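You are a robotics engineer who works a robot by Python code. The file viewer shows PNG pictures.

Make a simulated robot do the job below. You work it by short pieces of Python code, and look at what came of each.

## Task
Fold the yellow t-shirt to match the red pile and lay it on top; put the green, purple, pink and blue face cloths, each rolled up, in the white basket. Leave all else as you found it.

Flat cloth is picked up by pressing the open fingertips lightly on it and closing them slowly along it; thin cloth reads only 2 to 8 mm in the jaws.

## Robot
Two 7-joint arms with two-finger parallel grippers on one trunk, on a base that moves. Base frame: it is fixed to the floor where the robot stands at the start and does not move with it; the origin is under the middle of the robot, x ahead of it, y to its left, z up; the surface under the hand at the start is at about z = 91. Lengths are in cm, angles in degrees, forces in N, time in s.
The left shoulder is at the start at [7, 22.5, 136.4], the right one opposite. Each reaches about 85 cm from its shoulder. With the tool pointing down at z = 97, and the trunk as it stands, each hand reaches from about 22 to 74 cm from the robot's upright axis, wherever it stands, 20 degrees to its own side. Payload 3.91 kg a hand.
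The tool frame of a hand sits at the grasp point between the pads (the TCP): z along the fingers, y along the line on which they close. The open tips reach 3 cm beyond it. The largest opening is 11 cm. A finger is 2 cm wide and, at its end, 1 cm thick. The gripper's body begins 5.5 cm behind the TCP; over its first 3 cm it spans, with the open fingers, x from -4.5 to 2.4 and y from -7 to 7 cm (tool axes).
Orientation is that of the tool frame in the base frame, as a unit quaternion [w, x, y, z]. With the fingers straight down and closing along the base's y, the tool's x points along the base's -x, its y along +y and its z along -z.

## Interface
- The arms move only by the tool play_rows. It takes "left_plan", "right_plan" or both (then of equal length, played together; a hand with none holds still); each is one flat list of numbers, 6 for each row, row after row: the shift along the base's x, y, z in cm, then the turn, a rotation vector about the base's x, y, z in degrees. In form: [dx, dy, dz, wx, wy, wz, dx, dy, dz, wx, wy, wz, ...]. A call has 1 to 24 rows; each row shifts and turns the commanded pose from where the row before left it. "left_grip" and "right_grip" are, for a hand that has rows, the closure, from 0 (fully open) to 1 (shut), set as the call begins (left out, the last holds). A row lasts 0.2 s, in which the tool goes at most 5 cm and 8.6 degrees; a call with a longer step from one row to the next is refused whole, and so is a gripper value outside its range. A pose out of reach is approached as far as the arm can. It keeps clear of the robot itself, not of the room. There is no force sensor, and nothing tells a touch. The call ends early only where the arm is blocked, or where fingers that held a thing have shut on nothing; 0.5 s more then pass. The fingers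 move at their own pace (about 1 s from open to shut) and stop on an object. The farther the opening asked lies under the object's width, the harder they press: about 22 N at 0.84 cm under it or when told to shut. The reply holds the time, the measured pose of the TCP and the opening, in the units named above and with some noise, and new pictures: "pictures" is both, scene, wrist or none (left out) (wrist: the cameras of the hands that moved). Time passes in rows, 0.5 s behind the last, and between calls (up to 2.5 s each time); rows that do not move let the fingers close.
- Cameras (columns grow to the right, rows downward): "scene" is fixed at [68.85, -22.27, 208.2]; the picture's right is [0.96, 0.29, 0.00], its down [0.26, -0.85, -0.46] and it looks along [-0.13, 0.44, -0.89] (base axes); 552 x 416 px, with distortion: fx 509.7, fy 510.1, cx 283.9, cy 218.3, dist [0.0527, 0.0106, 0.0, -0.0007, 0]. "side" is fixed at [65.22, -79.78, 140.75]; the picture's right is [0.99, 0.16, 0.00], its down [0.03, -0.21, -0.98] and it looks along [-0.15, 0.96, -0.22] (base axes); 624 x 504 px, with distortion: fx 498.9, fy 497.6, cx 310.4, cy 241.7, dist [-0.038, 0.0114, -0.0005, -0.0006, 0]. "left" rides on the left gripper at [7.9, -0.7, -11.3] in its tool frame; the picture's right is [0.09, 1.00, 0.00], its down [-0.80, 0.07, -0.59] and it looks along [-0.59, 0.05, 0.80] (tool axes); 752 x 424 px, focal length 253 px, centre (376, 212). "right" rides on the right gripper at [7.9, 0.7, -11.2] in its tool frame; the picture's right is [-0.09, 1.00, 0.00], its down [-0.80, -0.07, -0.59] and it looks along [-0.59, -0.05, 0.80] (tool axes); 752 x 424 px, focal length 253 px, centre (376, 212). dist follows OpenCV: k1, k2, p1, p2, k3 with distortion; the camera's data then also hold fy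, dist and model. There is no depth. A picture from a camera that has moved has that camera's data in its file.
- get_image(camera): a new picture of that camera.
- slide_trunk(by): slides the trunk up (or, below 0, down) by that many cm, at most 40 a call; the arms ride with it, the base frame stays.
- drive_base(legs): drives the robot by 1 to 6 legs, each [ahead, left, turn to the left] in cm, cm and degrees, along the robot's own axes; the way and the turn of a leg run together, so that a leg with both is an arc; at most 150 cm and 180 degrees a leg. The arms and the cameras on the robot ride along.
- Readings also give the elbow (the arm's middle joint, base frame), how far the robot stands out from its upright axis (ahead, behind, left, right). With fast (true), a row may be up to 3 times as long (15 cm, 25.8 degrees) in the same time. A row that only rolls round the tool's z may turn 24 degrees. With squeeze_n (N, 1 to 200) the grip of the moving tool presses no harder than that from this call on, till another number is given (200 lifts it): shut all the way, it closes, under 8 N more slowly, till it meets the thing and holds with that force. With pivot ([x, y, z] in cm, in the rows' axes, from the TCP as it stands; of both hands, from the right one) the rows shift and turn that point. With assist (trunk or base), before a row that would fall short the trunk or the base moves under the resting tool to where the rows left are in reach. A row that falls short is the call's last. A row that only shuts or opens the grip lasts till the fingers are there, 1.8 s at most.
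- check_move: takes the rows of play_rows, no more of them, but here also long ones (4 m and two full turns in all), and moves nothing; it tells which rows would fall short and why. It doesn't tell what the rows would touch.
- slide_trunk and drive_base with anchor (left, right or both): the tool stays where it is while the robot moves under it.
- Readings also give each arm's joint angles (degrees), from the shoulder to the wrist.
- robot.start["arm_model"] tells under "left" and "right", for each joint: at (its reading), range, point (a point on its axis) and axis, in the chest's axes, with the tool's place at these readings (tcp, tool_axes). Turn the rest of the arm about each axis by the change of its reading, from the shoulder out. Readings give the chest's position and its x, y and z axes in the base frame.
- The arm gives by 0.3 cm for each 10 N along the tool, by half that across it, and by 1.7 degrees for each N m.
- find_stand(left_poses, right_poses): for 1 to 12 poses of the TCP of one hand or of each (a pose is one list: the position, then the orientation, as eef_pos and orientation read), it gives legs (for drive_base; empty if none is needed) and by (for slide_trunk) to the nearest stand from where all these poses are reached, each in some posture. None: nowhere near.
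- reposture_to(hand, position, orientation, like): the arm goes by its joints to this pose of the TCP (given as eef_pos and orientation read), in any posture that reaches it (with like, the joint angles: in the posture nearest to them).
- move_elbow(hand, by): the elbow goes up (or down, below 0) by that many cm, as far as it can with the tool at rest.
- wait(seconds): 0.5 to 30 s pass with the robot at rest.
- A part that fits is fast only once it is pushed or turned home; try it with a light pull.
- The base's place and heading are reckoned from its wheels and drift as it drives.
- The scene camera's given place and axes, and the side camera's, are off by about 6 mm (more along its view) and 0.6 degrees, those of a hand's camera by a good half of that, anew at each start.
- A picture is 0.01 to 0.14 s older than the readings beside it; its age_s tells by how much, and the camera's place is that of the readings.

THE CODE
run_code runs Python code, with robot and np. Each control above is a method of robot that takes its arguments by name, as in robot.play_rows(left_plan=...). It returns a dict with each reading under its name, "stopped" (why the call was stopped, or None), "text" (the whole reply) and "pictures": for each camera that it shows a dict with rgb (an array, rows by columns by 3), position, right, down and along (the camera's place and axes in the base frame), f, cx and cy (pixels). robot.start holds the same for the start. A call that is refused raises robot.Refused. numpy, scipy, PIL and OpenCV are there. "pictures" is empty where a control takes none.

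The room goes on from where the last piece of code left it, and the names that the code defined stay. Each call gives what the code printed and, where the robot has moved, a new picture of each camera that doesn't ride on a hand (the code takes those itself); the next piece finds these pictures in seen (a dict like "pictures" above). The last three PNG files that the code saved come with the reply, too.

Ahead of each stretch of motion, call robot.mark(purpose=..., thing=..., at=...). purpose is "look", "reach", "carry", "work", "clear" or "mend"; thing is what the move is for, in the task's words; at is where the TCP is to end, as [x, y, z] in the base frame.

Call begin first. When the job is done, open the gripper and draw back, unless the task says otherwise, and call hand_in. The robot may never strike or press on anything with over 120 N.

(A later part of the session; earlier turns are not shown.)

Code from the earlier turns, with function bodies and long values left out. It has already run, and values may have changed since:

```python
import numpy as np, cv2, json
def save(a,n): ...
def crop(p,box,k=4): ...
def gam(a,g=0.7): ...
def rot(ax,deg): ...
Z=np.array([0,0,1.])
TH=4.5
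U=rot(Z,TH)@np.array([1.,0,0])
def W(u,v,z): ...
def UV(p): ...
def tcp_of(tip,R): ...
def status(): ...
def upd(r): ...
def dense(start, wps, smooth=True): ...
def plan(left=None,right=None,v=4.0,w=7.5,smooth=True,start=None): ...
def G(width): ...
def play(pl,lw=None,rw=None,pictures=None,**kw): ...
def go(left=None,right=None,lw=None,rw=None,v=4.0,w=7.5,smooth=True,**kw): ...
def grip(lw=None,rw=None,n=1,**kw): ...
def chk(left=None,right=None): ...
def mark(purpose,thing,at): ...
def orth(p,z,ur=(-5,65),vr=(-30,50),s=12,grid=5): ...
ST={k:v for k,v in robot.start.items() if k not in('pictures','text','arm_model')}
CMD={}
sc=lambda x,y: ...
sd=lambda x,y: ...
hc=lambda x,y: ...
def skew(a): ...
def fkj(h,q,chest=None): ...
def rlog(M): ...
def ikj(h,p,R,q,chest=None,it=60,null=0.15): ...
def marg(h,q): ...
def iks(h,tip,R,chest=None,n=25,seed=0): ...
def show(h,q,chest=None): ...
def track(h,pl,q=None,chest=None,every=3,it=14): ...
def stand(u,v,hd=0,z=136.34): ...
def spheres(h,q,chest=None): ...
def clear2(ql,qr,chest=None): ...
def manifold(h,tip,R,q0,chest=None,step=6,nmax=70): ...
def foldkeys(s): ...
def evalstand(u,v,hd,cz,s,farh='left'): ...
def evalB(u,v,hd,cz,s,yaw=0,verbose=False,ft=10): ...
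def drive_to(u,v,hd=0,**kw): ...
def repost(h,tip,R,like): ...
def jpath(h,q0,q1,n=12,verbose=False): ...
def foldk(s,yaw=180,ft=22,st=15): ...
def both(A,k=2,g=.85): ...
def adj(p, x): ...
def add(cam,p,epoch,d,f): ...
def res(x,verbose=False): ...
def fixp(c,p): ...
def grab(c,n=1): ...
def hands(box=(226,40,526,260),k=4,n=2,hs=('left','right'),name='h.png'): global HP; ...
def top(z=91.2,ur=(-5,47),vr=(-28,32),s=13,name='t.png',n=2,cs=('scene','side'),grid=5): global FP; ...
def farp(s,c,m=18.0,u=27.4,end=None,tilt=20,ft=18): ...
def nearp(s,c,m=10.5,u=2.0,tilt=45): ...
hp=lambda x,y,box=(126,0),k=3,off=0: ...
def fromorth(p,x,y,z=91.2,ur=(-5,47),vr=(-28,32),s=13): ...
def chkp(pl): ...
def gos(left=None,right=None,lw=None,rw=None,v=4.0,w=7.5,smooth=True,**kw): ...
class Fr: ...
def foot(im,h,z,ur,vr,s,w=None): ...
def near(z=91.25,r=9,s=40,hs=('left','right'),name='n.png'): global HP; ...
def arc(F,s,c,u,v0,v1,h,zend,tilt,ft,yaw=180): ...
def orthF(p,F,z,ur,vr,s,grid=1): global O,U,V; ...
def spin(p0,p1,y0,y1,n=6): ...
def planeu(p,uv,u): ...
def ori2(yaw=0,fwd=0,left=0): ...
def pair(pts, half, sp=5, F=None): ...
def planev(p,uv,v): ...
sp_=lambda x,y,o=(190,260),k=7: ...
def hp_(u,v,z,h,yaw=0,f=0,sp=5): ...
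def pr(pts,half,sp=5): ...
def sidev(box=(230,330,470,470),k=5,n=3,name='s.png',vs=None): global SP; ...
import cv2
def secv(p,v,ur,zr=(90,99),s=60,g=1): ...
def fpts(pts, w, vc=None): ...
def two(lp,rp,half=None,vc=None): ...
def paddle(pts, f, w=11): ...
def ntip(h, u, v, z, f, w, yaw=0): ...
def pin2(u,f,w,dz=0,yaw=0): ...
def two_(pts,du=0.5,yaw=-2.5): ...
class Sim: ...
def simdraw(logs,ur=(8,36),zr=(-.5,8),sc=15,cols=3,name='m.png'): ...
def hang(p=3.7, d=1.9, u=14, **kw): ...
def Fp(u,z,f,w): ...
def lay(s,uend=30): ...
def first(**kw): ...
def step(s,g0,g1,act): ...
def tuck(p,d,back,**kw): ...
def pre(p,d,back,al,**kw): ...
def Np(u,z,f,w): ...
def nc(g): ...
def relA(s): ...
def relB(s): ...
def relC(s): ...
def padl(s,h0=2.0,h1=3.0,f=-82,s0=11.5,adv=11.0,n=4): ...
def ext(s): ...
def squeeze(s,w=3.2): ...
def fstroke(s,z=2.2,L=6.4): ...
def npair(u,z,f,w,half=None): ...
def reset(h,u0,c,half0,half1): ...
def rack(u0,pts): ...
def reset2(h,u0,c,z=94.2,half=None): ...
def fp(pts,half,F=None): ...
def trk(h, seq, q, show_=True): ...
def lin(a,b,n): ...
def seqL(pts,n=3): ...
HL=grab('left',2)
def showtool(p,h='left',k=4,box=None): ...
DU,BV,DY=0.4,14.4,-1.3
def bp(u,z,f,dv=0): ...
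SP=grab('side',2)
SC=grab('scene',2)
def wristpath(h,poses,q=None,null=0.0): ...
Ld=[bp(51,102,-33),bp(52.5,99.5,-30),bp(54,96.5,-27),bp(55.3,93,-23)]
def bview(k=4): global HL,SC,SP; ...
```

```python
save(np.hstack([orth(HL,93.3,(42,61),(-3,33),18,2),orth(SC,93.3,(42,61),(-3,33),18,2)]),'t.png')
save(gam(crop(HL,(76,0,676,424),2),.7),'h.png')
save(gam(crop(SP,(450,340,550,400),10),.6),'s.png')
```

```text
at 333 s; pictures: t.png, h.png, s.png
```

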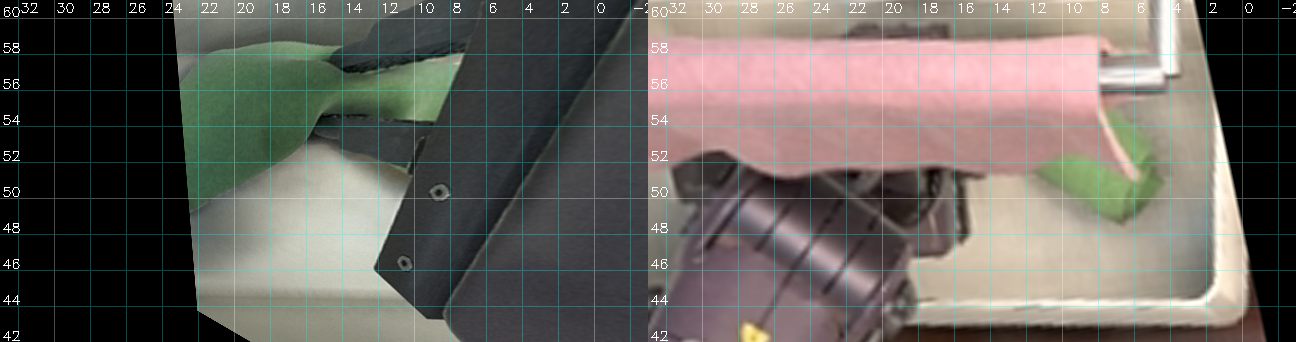

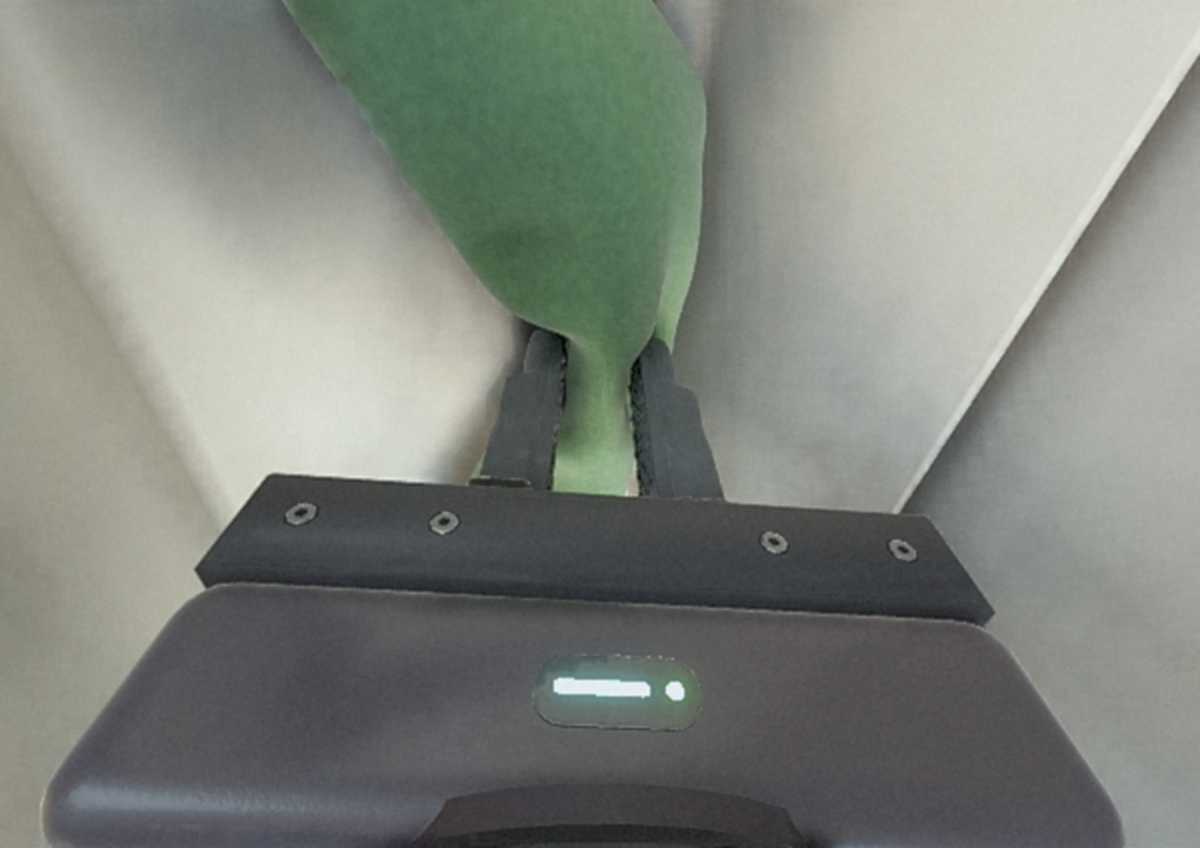

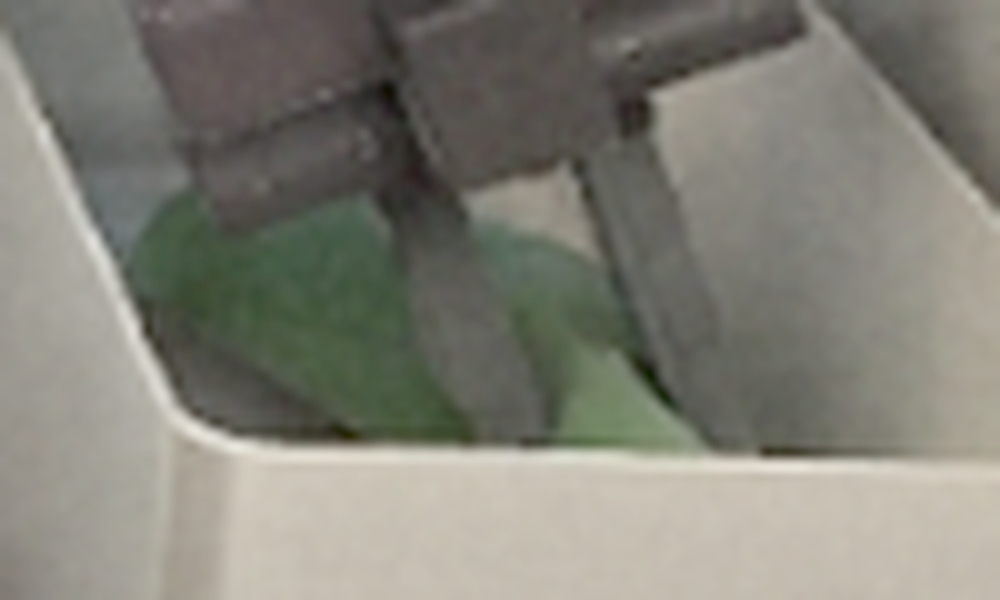

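```python
mark('clear','green face cloth',W(51,14.4,102))
gos([bp(55.0,93.3,-24),bp(53.8,96,-28),bp(52,99.3,-31)],None,4.2,None,v=1.5,w=6)
bview()
save(np.hstack([orth(HL,93.3,(42,61),(-3,33),18,2),orth(SC,93.3,(42,61),(-3,33),18,2)]),'t.png')
def b0(u,z,f,yaw=360): return (W(u+DU,BV,z),rot(Z,DY)@ori2(yaw,f,0))
for null in (0,.15):
    wristpath('left',[b0(51.5,99.3,-30,300),b0(50.8,99.2,-27,330),b0(50,99,-24),b0(49,96,-18),b0(48.9,93.3,-14),b0(52.5,93.2,-21)],null=null); print()
```

```text
[51.9 14.4 99.3] [  92.   97. -114.   77.  -44.  -13.   66.] 0.0 J5 [ 38.2  16.1 125.2] top 128.8 front 43.2 elb [ 16.  30. 136.]
[51.2 14.4 99.2] [  95.   96. -115.   75.  -48.  -12.   95.] 0.0 J5 [ 38.7  15.9 125.7] top 129.3 front 43.7 elb [ 16.  30. 135.]
[50.4 14.4 99. ] [  97.   96. -117.   74.  -51.  -10.  125.] 0.0 J5 [ 39.1  15.7 126.1] top 129.7 front 44.2 elb [ 16.  30. 135.]
[49.4 14.4 96. ] [  95.   90. -121.   68.  -51.   -1.  128.] 0.0 J5 [ 40.4  14.8 124.1] top 128.0 front 45.4 elb [ 18.  28. 136.]
[49.3 14.4 93.3] [  90.   84. -125.   61.  -48.    7.  130.] 0.0 J5 [ 41.6  13.9 121.7] top 126.0 front 46.6 elb [ 19.  25. 135.]
[52.9 14.4 93.2] [  88.   82. -126.   58.  -40.    5.  132.] 0.0 J5 [ 41.9  14.1 120.5] top 125.0 front 46.9 elb [ 19.  24. 135.]

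[51.9 14.4 99.3] [ 73.  96. -98.  77. -42. -12.  68.] 0.0 J5 [ 38.1  15.9 125.2] top 129.0 front 43.2 elb [ 16.  30. 136.]
[51.2 14.4 99.2] [ 66.  96. -90.  76. -45.  -9.  99.] 0.0 J5 [ 38.5  15.6 125.7] top 129.6 front 43.6 elb [ 16.  30. 137.]
[50.4 14.4 99. ] [ 62.  95. -86.  75. -48.  -7. 129.] 0.0 J5 [ 38.9  15.4 126.1] top 130.0 front 44.0 elb [ 16.  29. 137.]
[49.4 14.4 96. ] [ 55.  90. -81.  68. -51.  -1. 128.] 0.0 J5 [ 40.4  14.7 124.1] top 128.0 front 45.4 elb [ 18.  28. 136.]
[49.3 14.4 93.3] [ 49.  85. -76.  59. -53.   3. 125.] 0.0 J5 [ 42.   14.3 121.9] top 125.8 front 46.9 elb [ 18.  25. 134.]
[52.9 14.4 93.2] [ 42.  83. -70.  56. -46.  -1. 123.] 0.0 J5 [ 42.4  14.7 120.8] top 124.7 front 47.3 elb [ 19.  25. 133.]
at 335 s; pictures: scene, side, a.png, h.png, t.png
```

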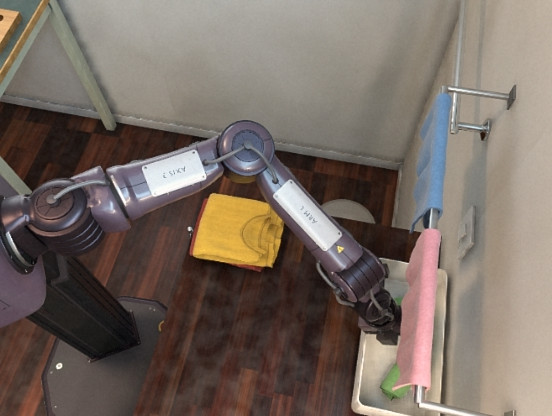

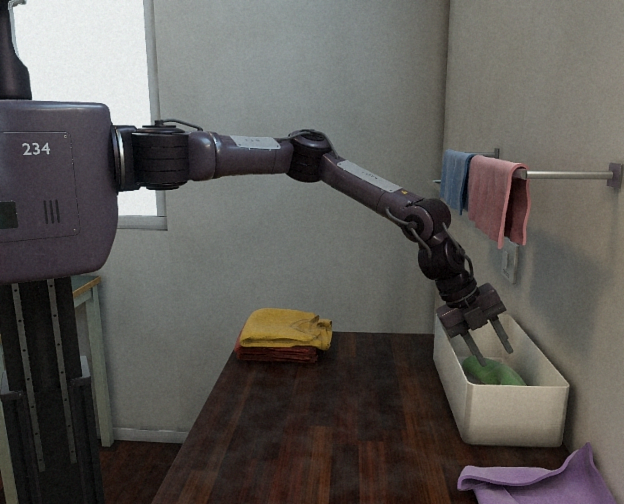

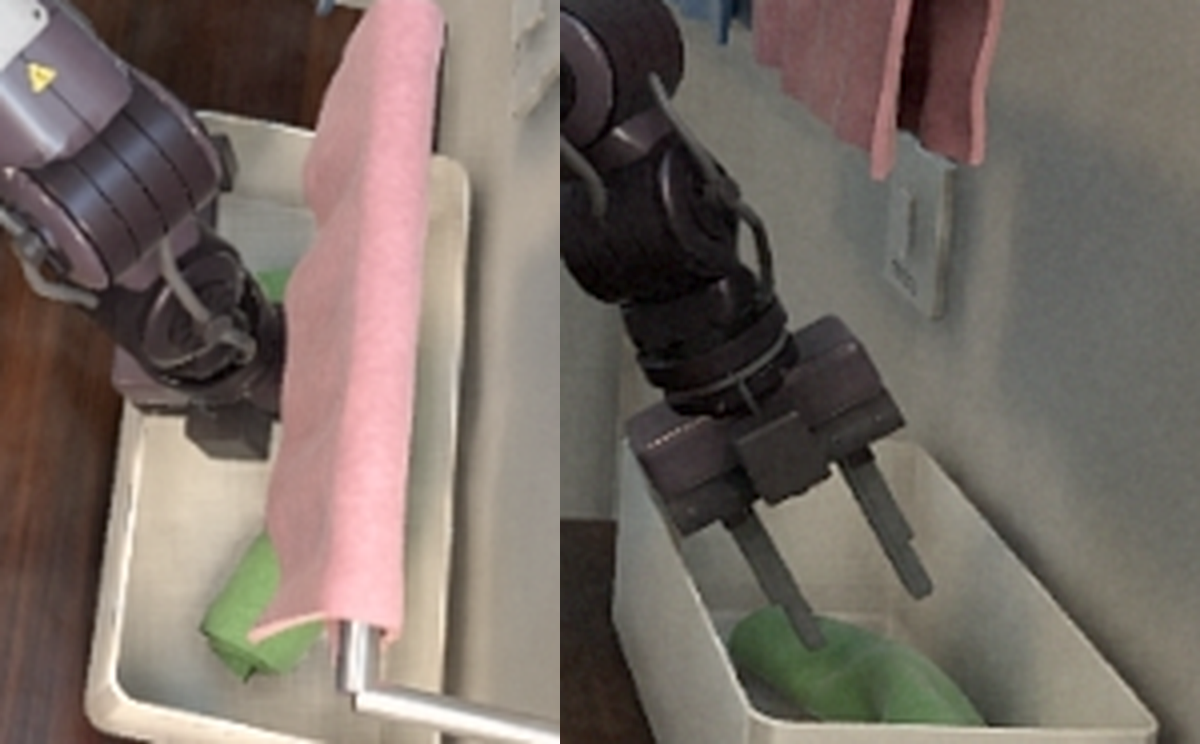

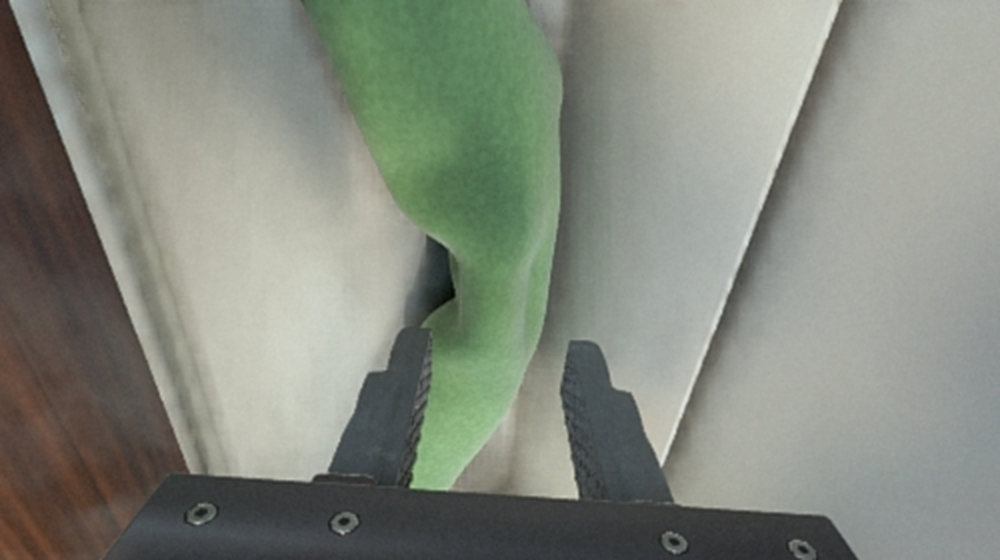

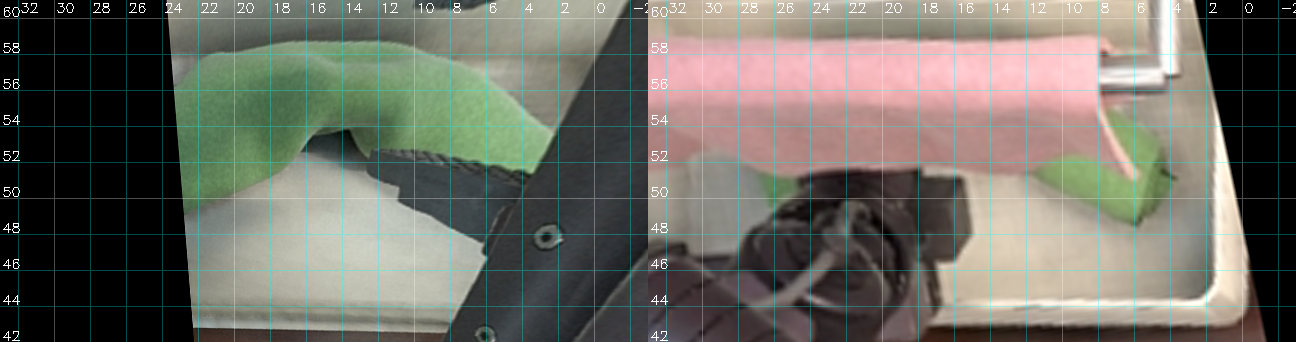

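```python
import inspect
status()
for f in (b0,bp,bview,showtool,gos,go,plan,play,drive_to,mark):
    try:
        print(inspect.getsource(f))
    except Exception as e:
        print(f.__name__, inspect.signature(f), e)
```

```text
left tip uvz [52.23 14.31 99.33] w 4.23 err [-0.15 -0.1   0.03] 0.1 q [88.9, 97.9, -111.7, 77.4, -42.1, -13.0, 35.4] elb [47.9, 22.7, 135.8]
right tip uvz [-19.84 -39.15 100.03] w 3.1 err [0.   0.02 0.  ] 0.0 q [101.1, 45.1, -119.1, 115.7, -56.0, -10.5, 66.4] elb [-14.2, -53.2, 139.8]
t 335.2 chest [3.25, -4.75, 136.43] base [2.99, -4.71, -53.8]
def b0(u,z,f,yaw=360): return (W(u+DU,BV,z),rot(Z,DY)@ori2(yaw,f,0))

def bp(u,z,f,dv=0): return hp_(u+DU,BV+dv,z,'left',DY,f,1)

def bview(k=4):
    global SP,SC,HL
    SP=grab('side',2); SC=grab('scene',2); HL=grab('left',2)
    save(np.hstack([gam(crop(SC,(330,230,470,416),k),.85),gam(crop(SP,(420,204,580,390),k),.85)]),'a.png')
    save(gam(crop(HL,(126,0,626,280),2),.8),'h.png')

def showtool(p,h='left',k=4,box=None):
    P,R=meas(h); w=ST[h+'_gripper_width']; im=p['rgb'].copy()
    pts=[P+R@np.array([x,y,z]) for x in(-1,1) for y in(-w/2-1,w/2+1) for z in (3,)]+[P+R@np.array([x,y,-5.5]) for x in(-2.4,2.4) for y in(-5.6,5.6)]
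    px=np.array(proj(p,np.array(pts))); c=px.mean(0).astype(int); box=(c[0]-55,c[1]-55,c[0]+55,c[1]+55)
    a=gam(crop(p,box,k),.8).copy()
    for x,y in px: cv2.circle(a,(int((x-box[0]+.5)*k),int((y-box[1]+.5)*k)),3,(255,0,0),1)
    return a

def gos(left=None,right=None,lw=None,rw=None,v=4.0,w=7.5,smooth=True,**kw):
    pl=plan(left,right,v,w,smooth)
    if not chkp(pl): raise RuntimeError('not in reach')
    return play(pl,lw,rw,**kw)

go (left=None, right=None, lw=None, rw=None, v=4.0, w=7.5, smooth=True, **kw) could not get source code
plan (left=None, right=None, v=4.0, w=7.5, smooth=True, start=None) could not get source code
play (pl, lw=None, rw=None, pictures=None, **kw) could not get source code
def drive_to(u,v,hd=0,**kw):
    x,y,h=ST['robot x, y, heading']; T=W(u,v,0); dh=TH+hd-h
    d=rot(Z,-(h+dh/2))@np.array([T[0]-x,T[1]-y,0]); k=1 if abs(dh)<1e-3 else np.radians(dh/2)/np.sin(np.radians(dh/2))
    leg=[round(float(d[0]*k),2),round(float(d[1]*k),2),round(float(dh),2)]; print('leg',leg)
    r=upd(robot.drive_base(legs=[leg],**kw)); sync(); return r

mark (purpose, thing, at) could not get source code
at 335 s; pictures: none, as the robot has not moved
```

```python
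bview()
save(np.hstack([gam(SC['rgb'],.85),cv2.resize(gam(SP['rgb'],.85),(515,416))]),'b.png')
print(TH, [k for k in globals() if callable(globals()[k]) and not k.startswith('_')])
```

```text
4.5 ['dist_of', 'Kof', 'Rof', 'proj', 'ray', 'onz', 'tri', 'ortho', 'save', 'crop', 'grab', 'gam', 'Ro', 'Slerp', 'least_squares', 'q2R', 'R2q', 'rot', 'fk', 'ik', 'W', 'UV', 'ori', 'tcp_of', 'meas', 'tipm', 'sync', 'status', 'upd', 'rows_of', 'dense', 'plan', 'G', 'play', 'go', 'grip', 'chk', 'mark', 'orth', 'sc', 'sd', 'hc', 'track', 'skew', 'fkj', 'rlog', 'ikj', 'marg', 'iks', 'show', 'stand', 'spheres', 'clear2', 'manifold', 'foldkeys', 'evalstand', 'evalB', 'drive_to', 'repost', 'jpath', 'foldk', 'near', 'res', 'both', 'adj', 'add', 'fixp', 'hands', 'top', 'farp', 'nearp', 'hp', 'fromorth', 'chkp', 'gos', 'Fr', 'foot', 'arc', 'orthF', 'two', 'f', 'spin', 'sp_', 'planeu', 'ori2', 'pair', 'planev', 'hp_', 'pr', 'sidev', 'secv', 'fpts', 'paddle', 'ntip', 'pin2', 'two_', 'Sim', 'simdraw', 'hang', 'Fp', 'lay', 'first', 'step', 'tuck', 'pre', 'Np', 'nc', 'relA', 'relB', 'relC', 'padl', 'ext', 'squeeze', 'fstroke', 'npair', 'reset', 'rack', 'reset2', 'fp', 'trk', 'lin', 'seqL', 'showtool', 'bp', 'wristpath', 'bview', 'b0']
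at 335 s; pictures: a.png, h.png, b.png
```

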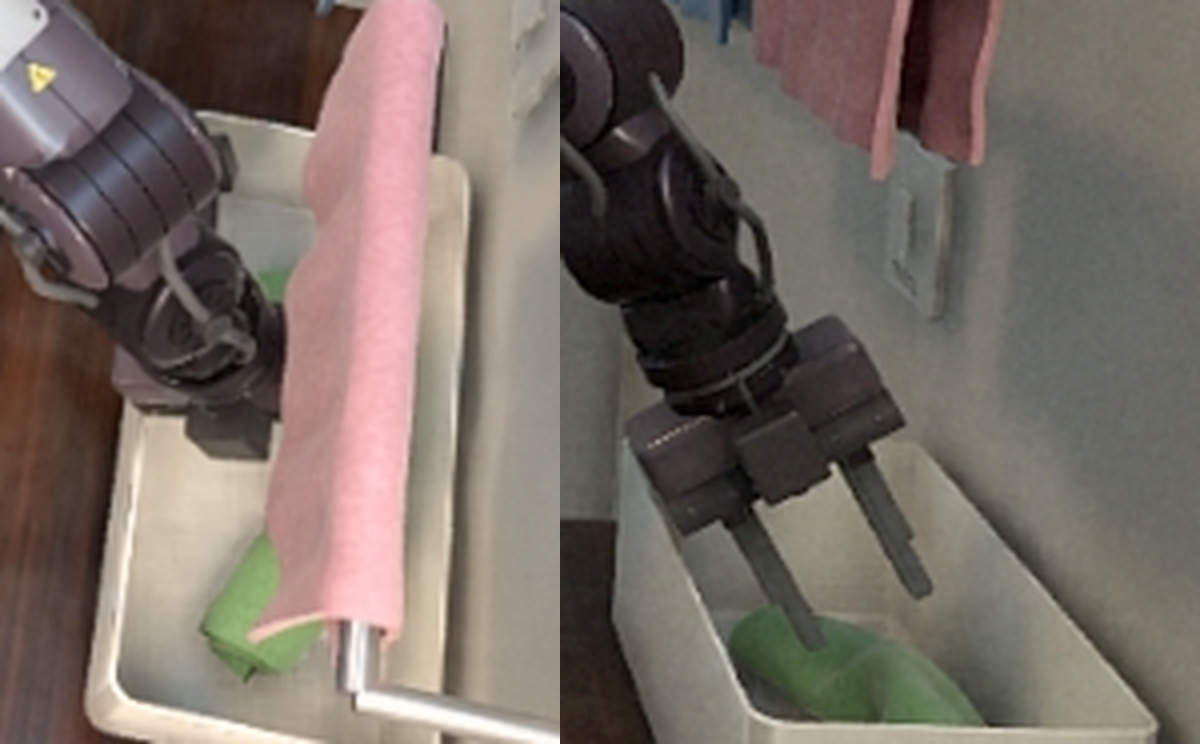

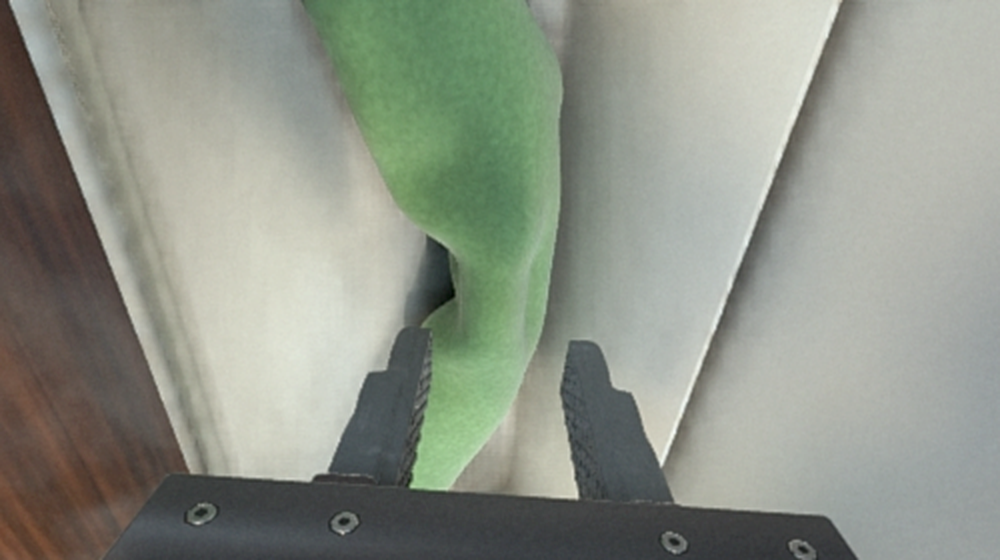

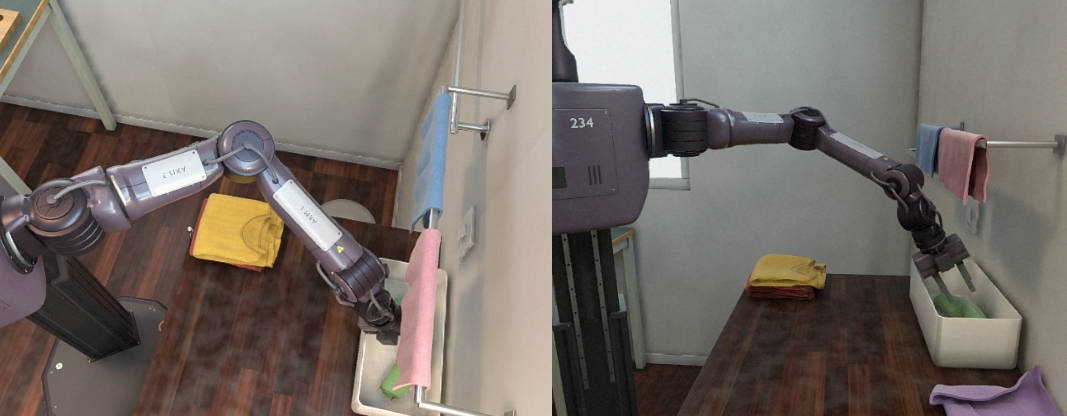

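```python
P1=[b0(51.5,99.3,-30,300), b0(50.8,99.2,-27,330), b0(50,99,-24)]
pl=plan(P1,None)
print(chkp(pl))
wristpath('left',[CMD['left'] if len(CMD['left'])==2 else None]+P1+[b0(49,96,-18), b0(48.7,93.3,-14), b0(52.5,93.2,-21)]) if False else None
print(CMD['left'])
```

```text
True
(array([ 84.66326458,   9.13290434, 101.87111025]), array([[-0.04683836,  0.85583077,  0.51513091],
       [ 0.99879046,  0.04784837,  0.01132063],
       [-0.01495963,  0.51503807, -0.85703675]]))
at 335 s; pictures: scene, side
```

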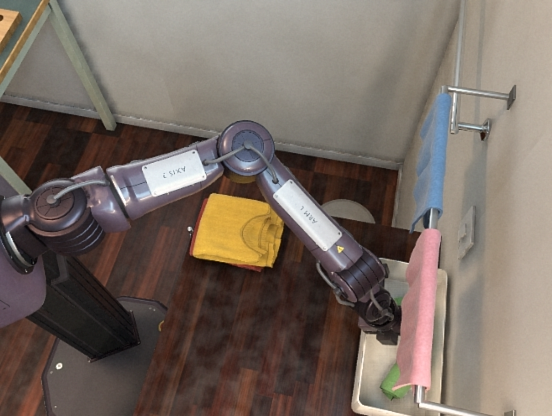

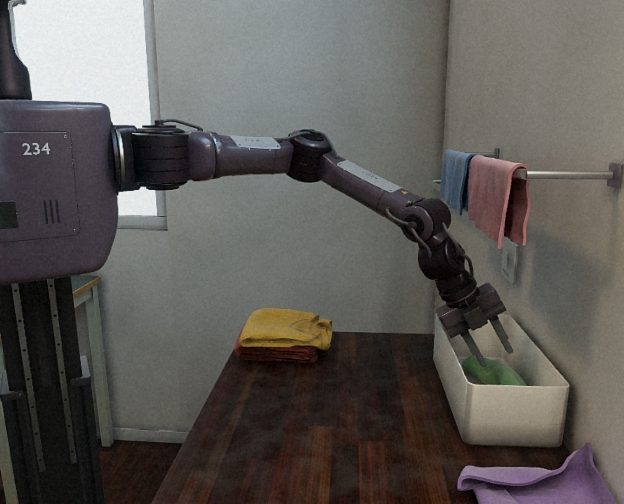

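```python
wristpath('left',[b0(52,99.3,-31,270)]+P1+[b0(49,96,-18), b0(48.7,93.3,-14), b0(52.5,93.2,-21)])
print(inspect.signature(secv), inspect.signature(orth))
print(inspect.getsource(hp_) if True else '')
```

```text
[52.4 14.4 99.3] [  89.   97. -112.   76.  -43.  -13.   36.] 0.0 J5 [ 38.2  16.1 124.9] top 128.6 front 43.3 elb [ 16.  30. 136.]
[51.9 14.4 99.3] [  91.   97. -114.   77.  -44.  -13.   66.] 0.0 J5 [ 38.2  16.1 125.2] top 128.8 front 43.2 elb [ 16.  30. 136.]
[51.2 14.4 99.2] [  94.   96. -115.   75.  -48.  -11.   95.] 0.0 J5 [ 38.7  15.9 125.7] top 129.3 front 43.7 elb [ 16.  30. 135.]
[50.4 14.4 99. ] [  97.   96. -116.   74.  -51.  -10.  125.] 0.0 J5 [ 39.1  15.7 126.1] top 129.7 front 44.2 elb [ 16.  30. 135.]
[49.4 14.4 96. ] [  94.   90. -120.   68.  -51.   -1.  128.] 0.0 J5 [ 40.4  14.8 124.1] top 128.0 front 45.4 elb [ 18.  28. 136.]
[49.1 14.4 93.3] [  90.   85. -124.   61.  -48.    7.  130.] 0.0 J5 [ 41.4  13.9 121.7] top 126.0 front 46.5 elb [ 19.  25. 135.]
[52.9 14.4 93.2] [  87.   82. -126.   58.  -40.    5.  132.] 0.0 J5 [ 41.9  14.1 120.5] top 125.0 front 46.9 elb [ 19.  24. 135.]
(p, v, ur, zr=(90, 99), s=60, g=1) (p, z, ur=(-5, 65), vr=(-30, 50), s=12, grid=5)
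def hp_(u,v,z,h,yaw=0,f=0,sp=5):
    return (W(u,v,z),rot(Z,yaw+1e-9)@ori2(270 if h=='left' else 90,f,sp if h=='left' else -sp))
at 335 s; pictures: none, as the robot has not moved
```

```python
mark('work','green face cloth',W(52.9,14.4,96))
pl=plan(P1,None)
print(type(pl), {k:len(v) for k,v in pl.items()} if isinstance(pl,dict) else len(pl))
r=gos([b0(51.5,99.3,-30,300), b0(50.9,99.2,-27.5,325)])
r=gos([b0(50,99,-24), b0(49.4,97.2,-20.5)],lw=11)
status(); bview()
```

```text
<class 'dict'> {'left': 14}
left tip uvz [49.72 14.24 97.3 ] w 11.0 err [-0.07 -0.18  0.1 ] 0.4 q [90.0, 93.3, -113.1, 71.9, -51.5, -5.7, 127.2] elb [49.4, 20.8, 135.7]
right tip uvz [-19.81 -39.16 100.03] w 3.1 err [0.03 0.01 0.  ] 0.0 q [101.1, 45.1, -119.1, 115.7, -56.0, -10.5, 66.4] elb [-14.2, -53.2, 139.8]
t 339.9 chest [3.28, -4.78, 136.43] base [2.99, -4.71, -53.8]
at 340 s; pictures: scene, side, a.png, h.png
```

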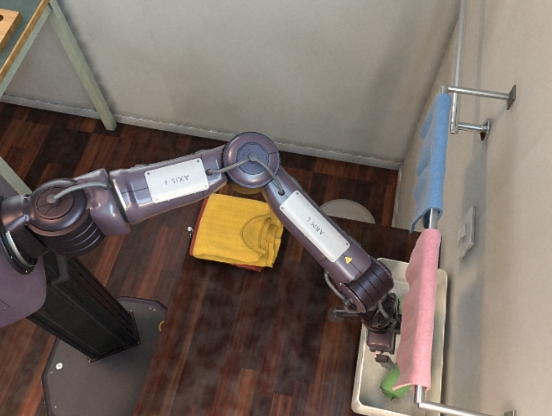

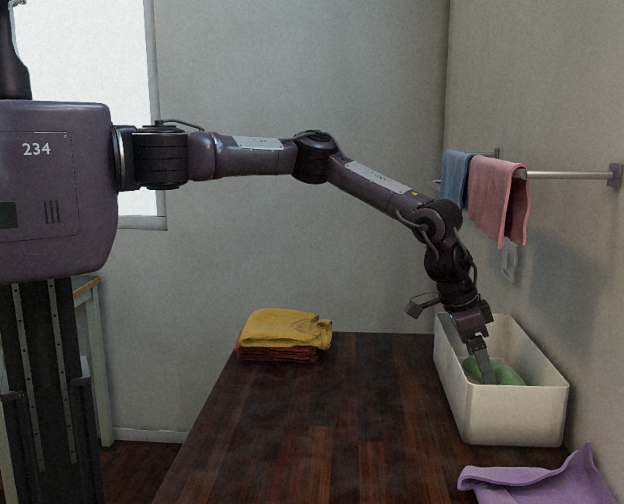

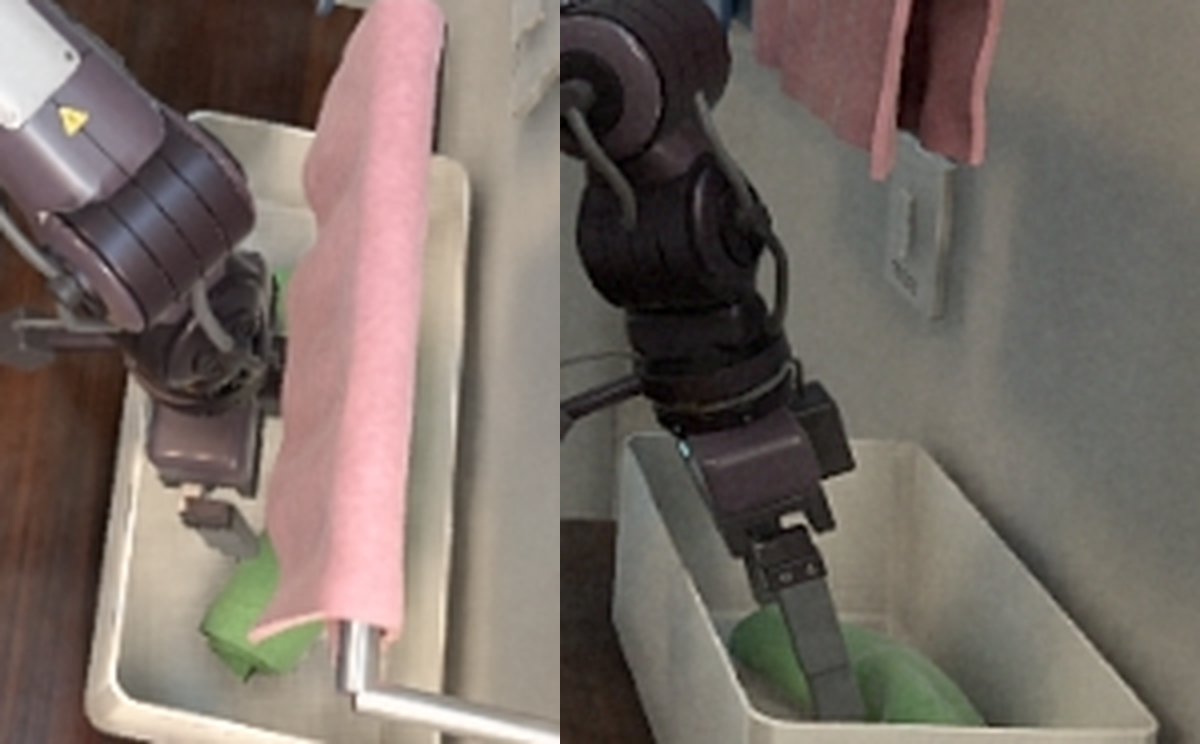

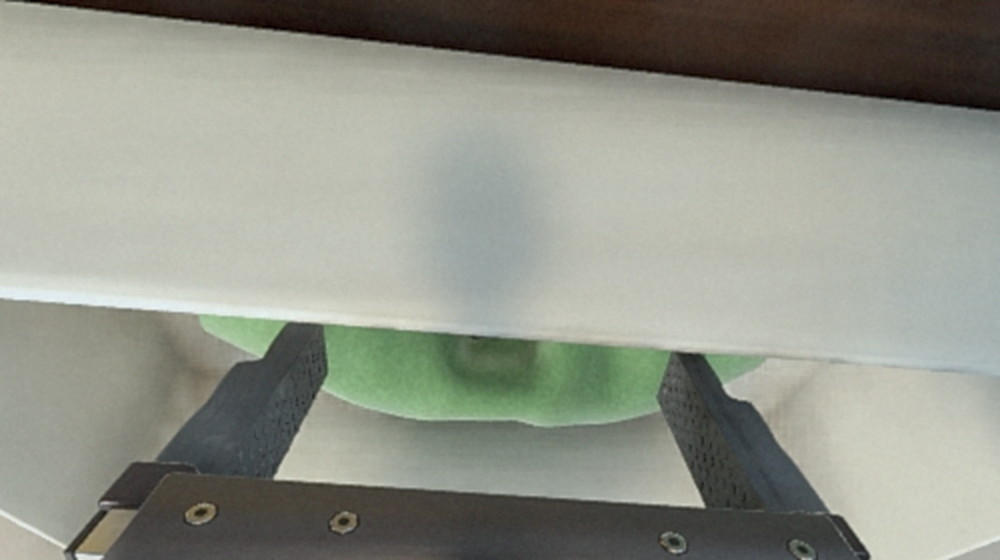

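```python
r=gos([b0(49,96,-18), b0(48.8,93.3,-14), b0(50.6,93.2,-17.5)],v=2.0,w=4)
status(); bview()
```

```text
left tip uvz [50.93 14.16 93.22] w 11.0 err [-0.05 -0.26  0.02] 0.3 q [83.0, 84.5, -116.9, 60.7, -45.5, 3.9, 129.9] elb [51.7, 17.0, 135.0]
right tip uvz [-19.8  -39.19 100.02] w 3.1 err [ 0.04 -0.02 -0.01] 0.0 q [101.1, 45.1, -119.1, 115.7, -56.0, -10.5, 66.4] elb [-14.2, -53.2, 139.8]
t 341.3 chest [3.31, -4.81, 136.43] base [2.99, -4.71, -53.8]
at 341 s; pictures: scene, side, a.png, h.png
```

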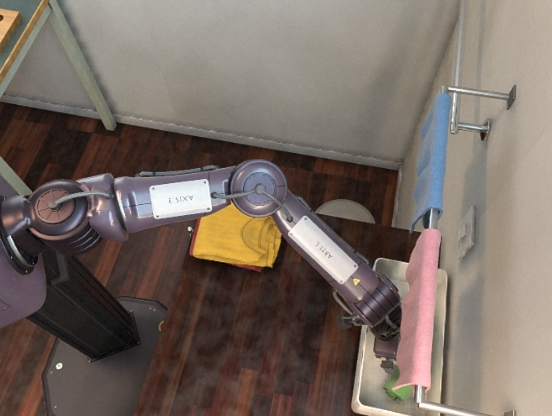

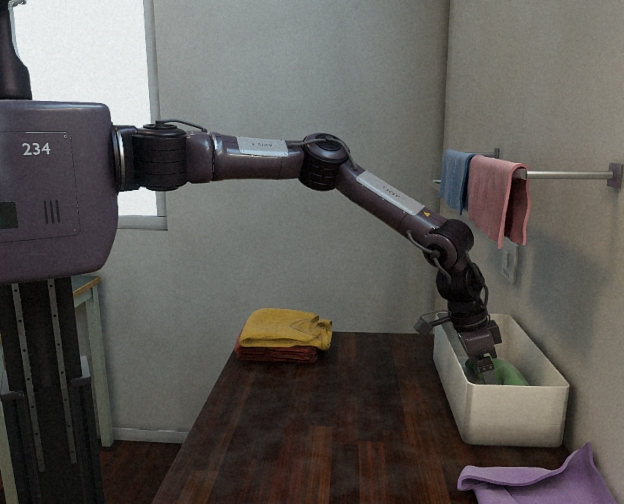

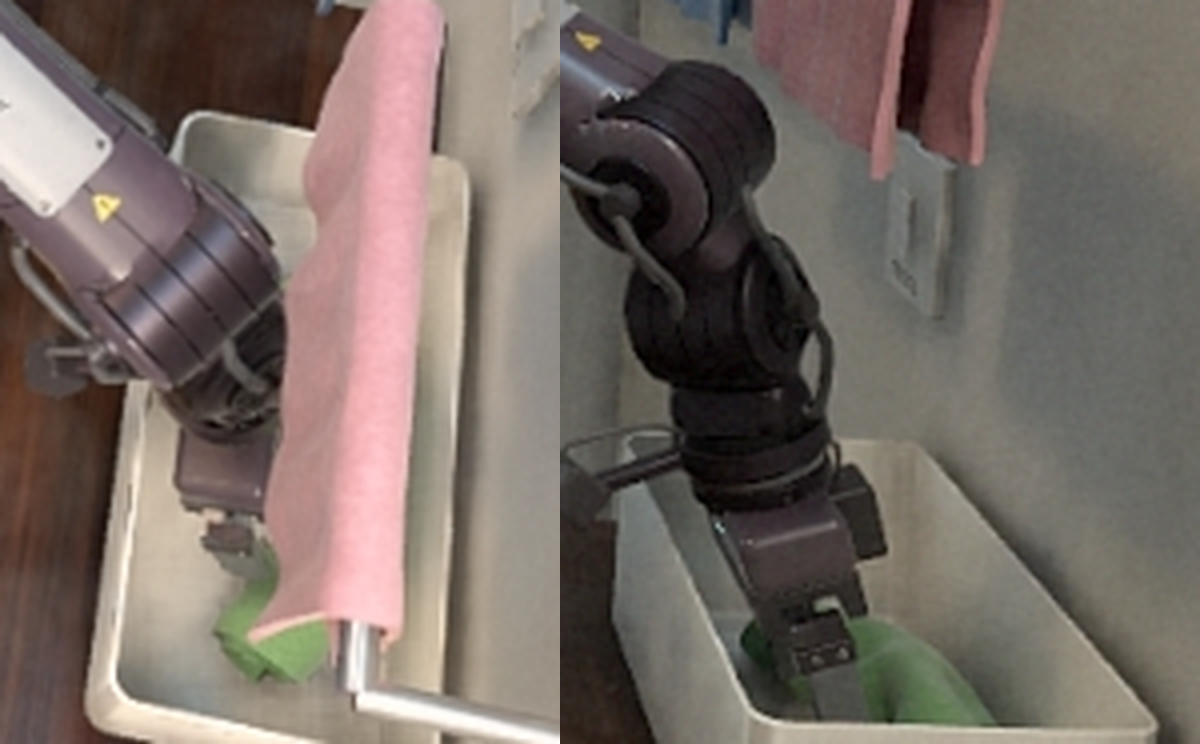

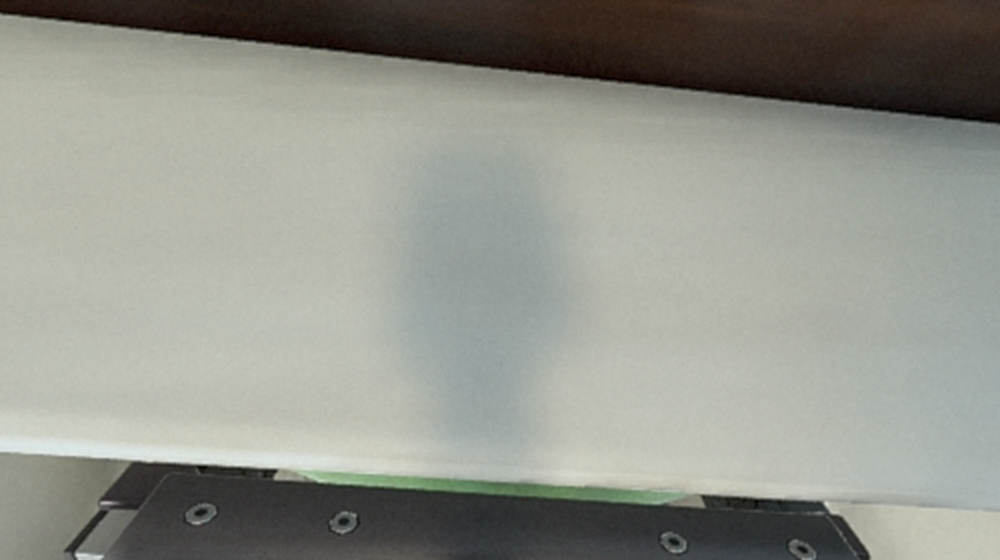

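```python
r=gos([b0(52.7,93.1,-21.5)],v=1.5,w=4)
status(); bview()
```

```text
left tip uvz [52.96 14.28 93.16] w 11.0 err [-0.12 -0.15  0.06] 0.4 q [81.2, 83.3, -117.1, 58.7, -41.0, 3.1, 130.4] elb [51.9, 16.5, 134.7]
right tip uvz [-19.81 -39.17 100.02] w 3.1 err [ 0.03  0.   -0.01] 0.0 q [101.1, 45.1, -119.1, 115.8, -56.0, -10.5, 66.4] elb [-14.2, -53.2, 139.8]
t 342.1 chest [3.3, -4.81, 136.43] base [2.99, -4.71, -53.8]
at 342 s; pictures: scene, side, a.png, h.png
```

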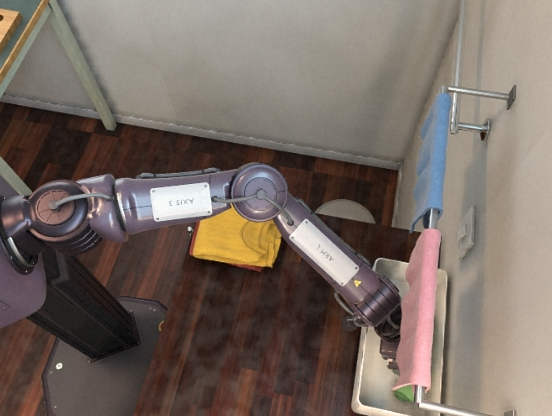

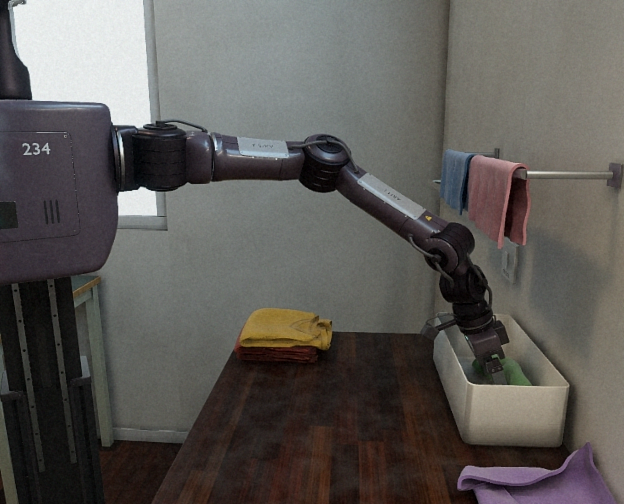

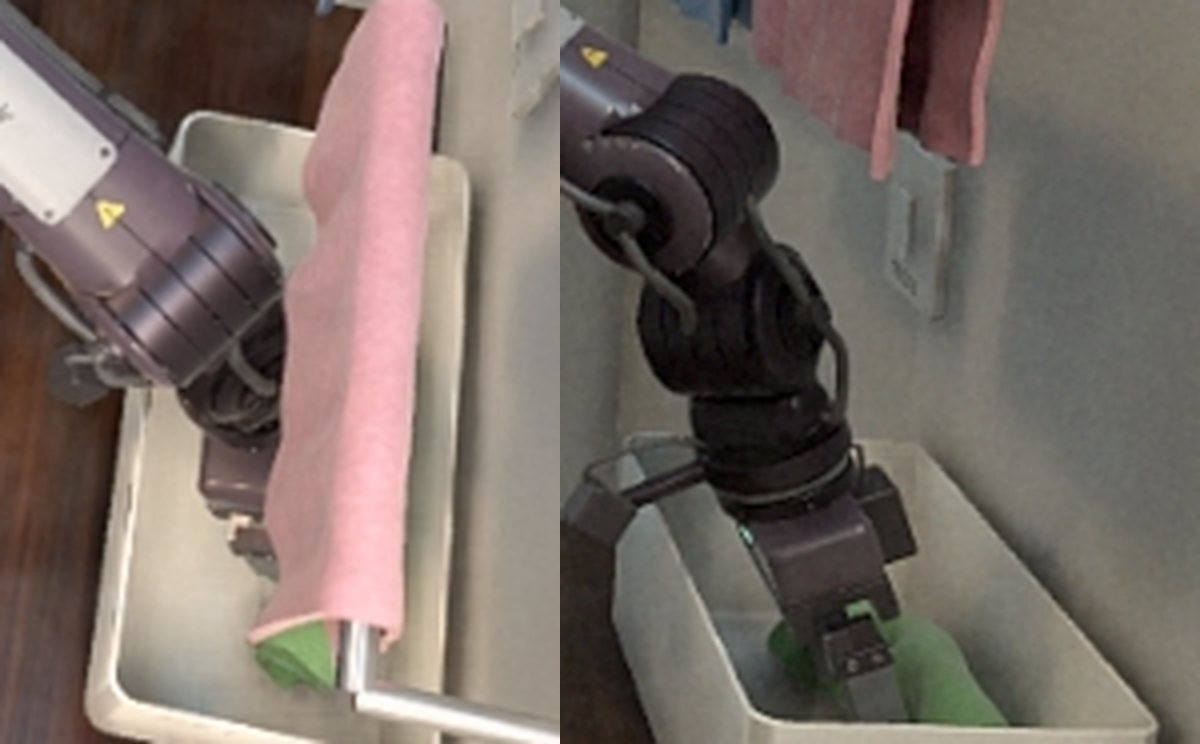

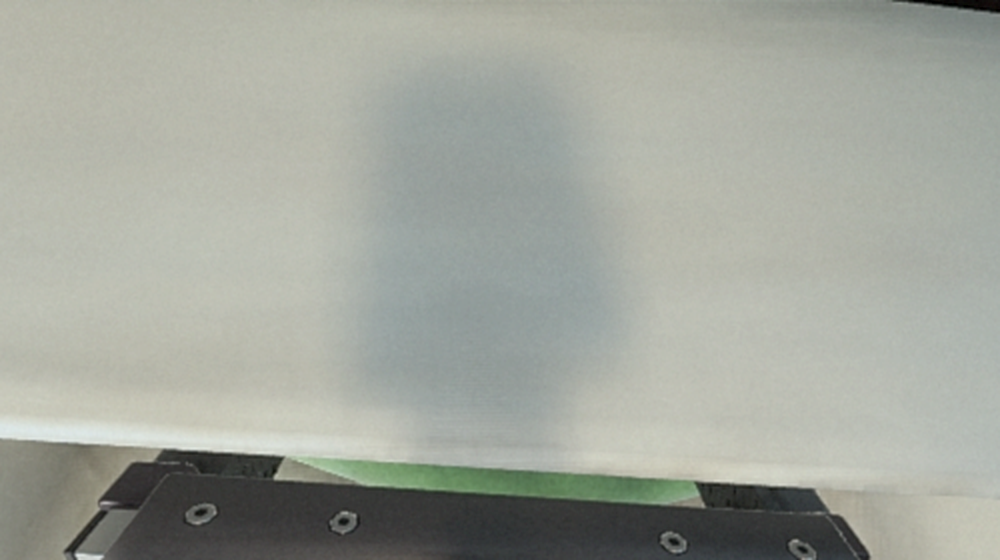

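```python
P2=[b0(51.7,96,-26), b0(50.3,100.5,-35), b0(47.5,104.5,-40)]
wristpath('left',P2)
mark('clear','green face cloth',W(47.9,14.4,106))
r=gos(P2,v=3)
status(); bview()
```

```text
[52.1 14.4 96. ] [  86.   91. -115.   69.  -42.   -6.  128.] 0.0 J5 [ 39.7  15.3 122.7] top 126.6 front 44.7 elb [ 17.  28. 135.]
[ 50.7  14.4 100.5] [  90.  102. -111.   86.  -40.  -20.  126.] 0.0 J5 [ 35.3  16.9 125.2] top 128.6 front 40.5 elb [ 14.  33. 136.]
[ 47.9  14.4 104.5] [  91.  112. -107.   99.  -42.  -29.  125.] 0.0 J5 [ 31.2  17.8 127.7] top 131.2 front 36.3 elb [ 11.  36. 136.]
left tip uvz [ 47.77  14.27 104.59] w 11.0 err [-0.13 -0.16  0.08] 0.3 q [89.2, 111.7, -105.6, 99.6, -42.2, -29.1, 125.6] elb [42.6, 27.5, 135.9]
right tip uvz [-19.81 -39.18 100.02] w 3.1 err [ 0.03 -0.01 -0.01] 0.0 q [101.1, 45.0, -119.1, 115.6, -56.1, -10.3, 66.4] elb [-14.1, -53.2, 139.7]
t 343.9 chest [3.2, -4.76, 136.34] base [2.99, -4.71, -53.8]
at 344 s; pictures: scene, side, a.png, h.png
```

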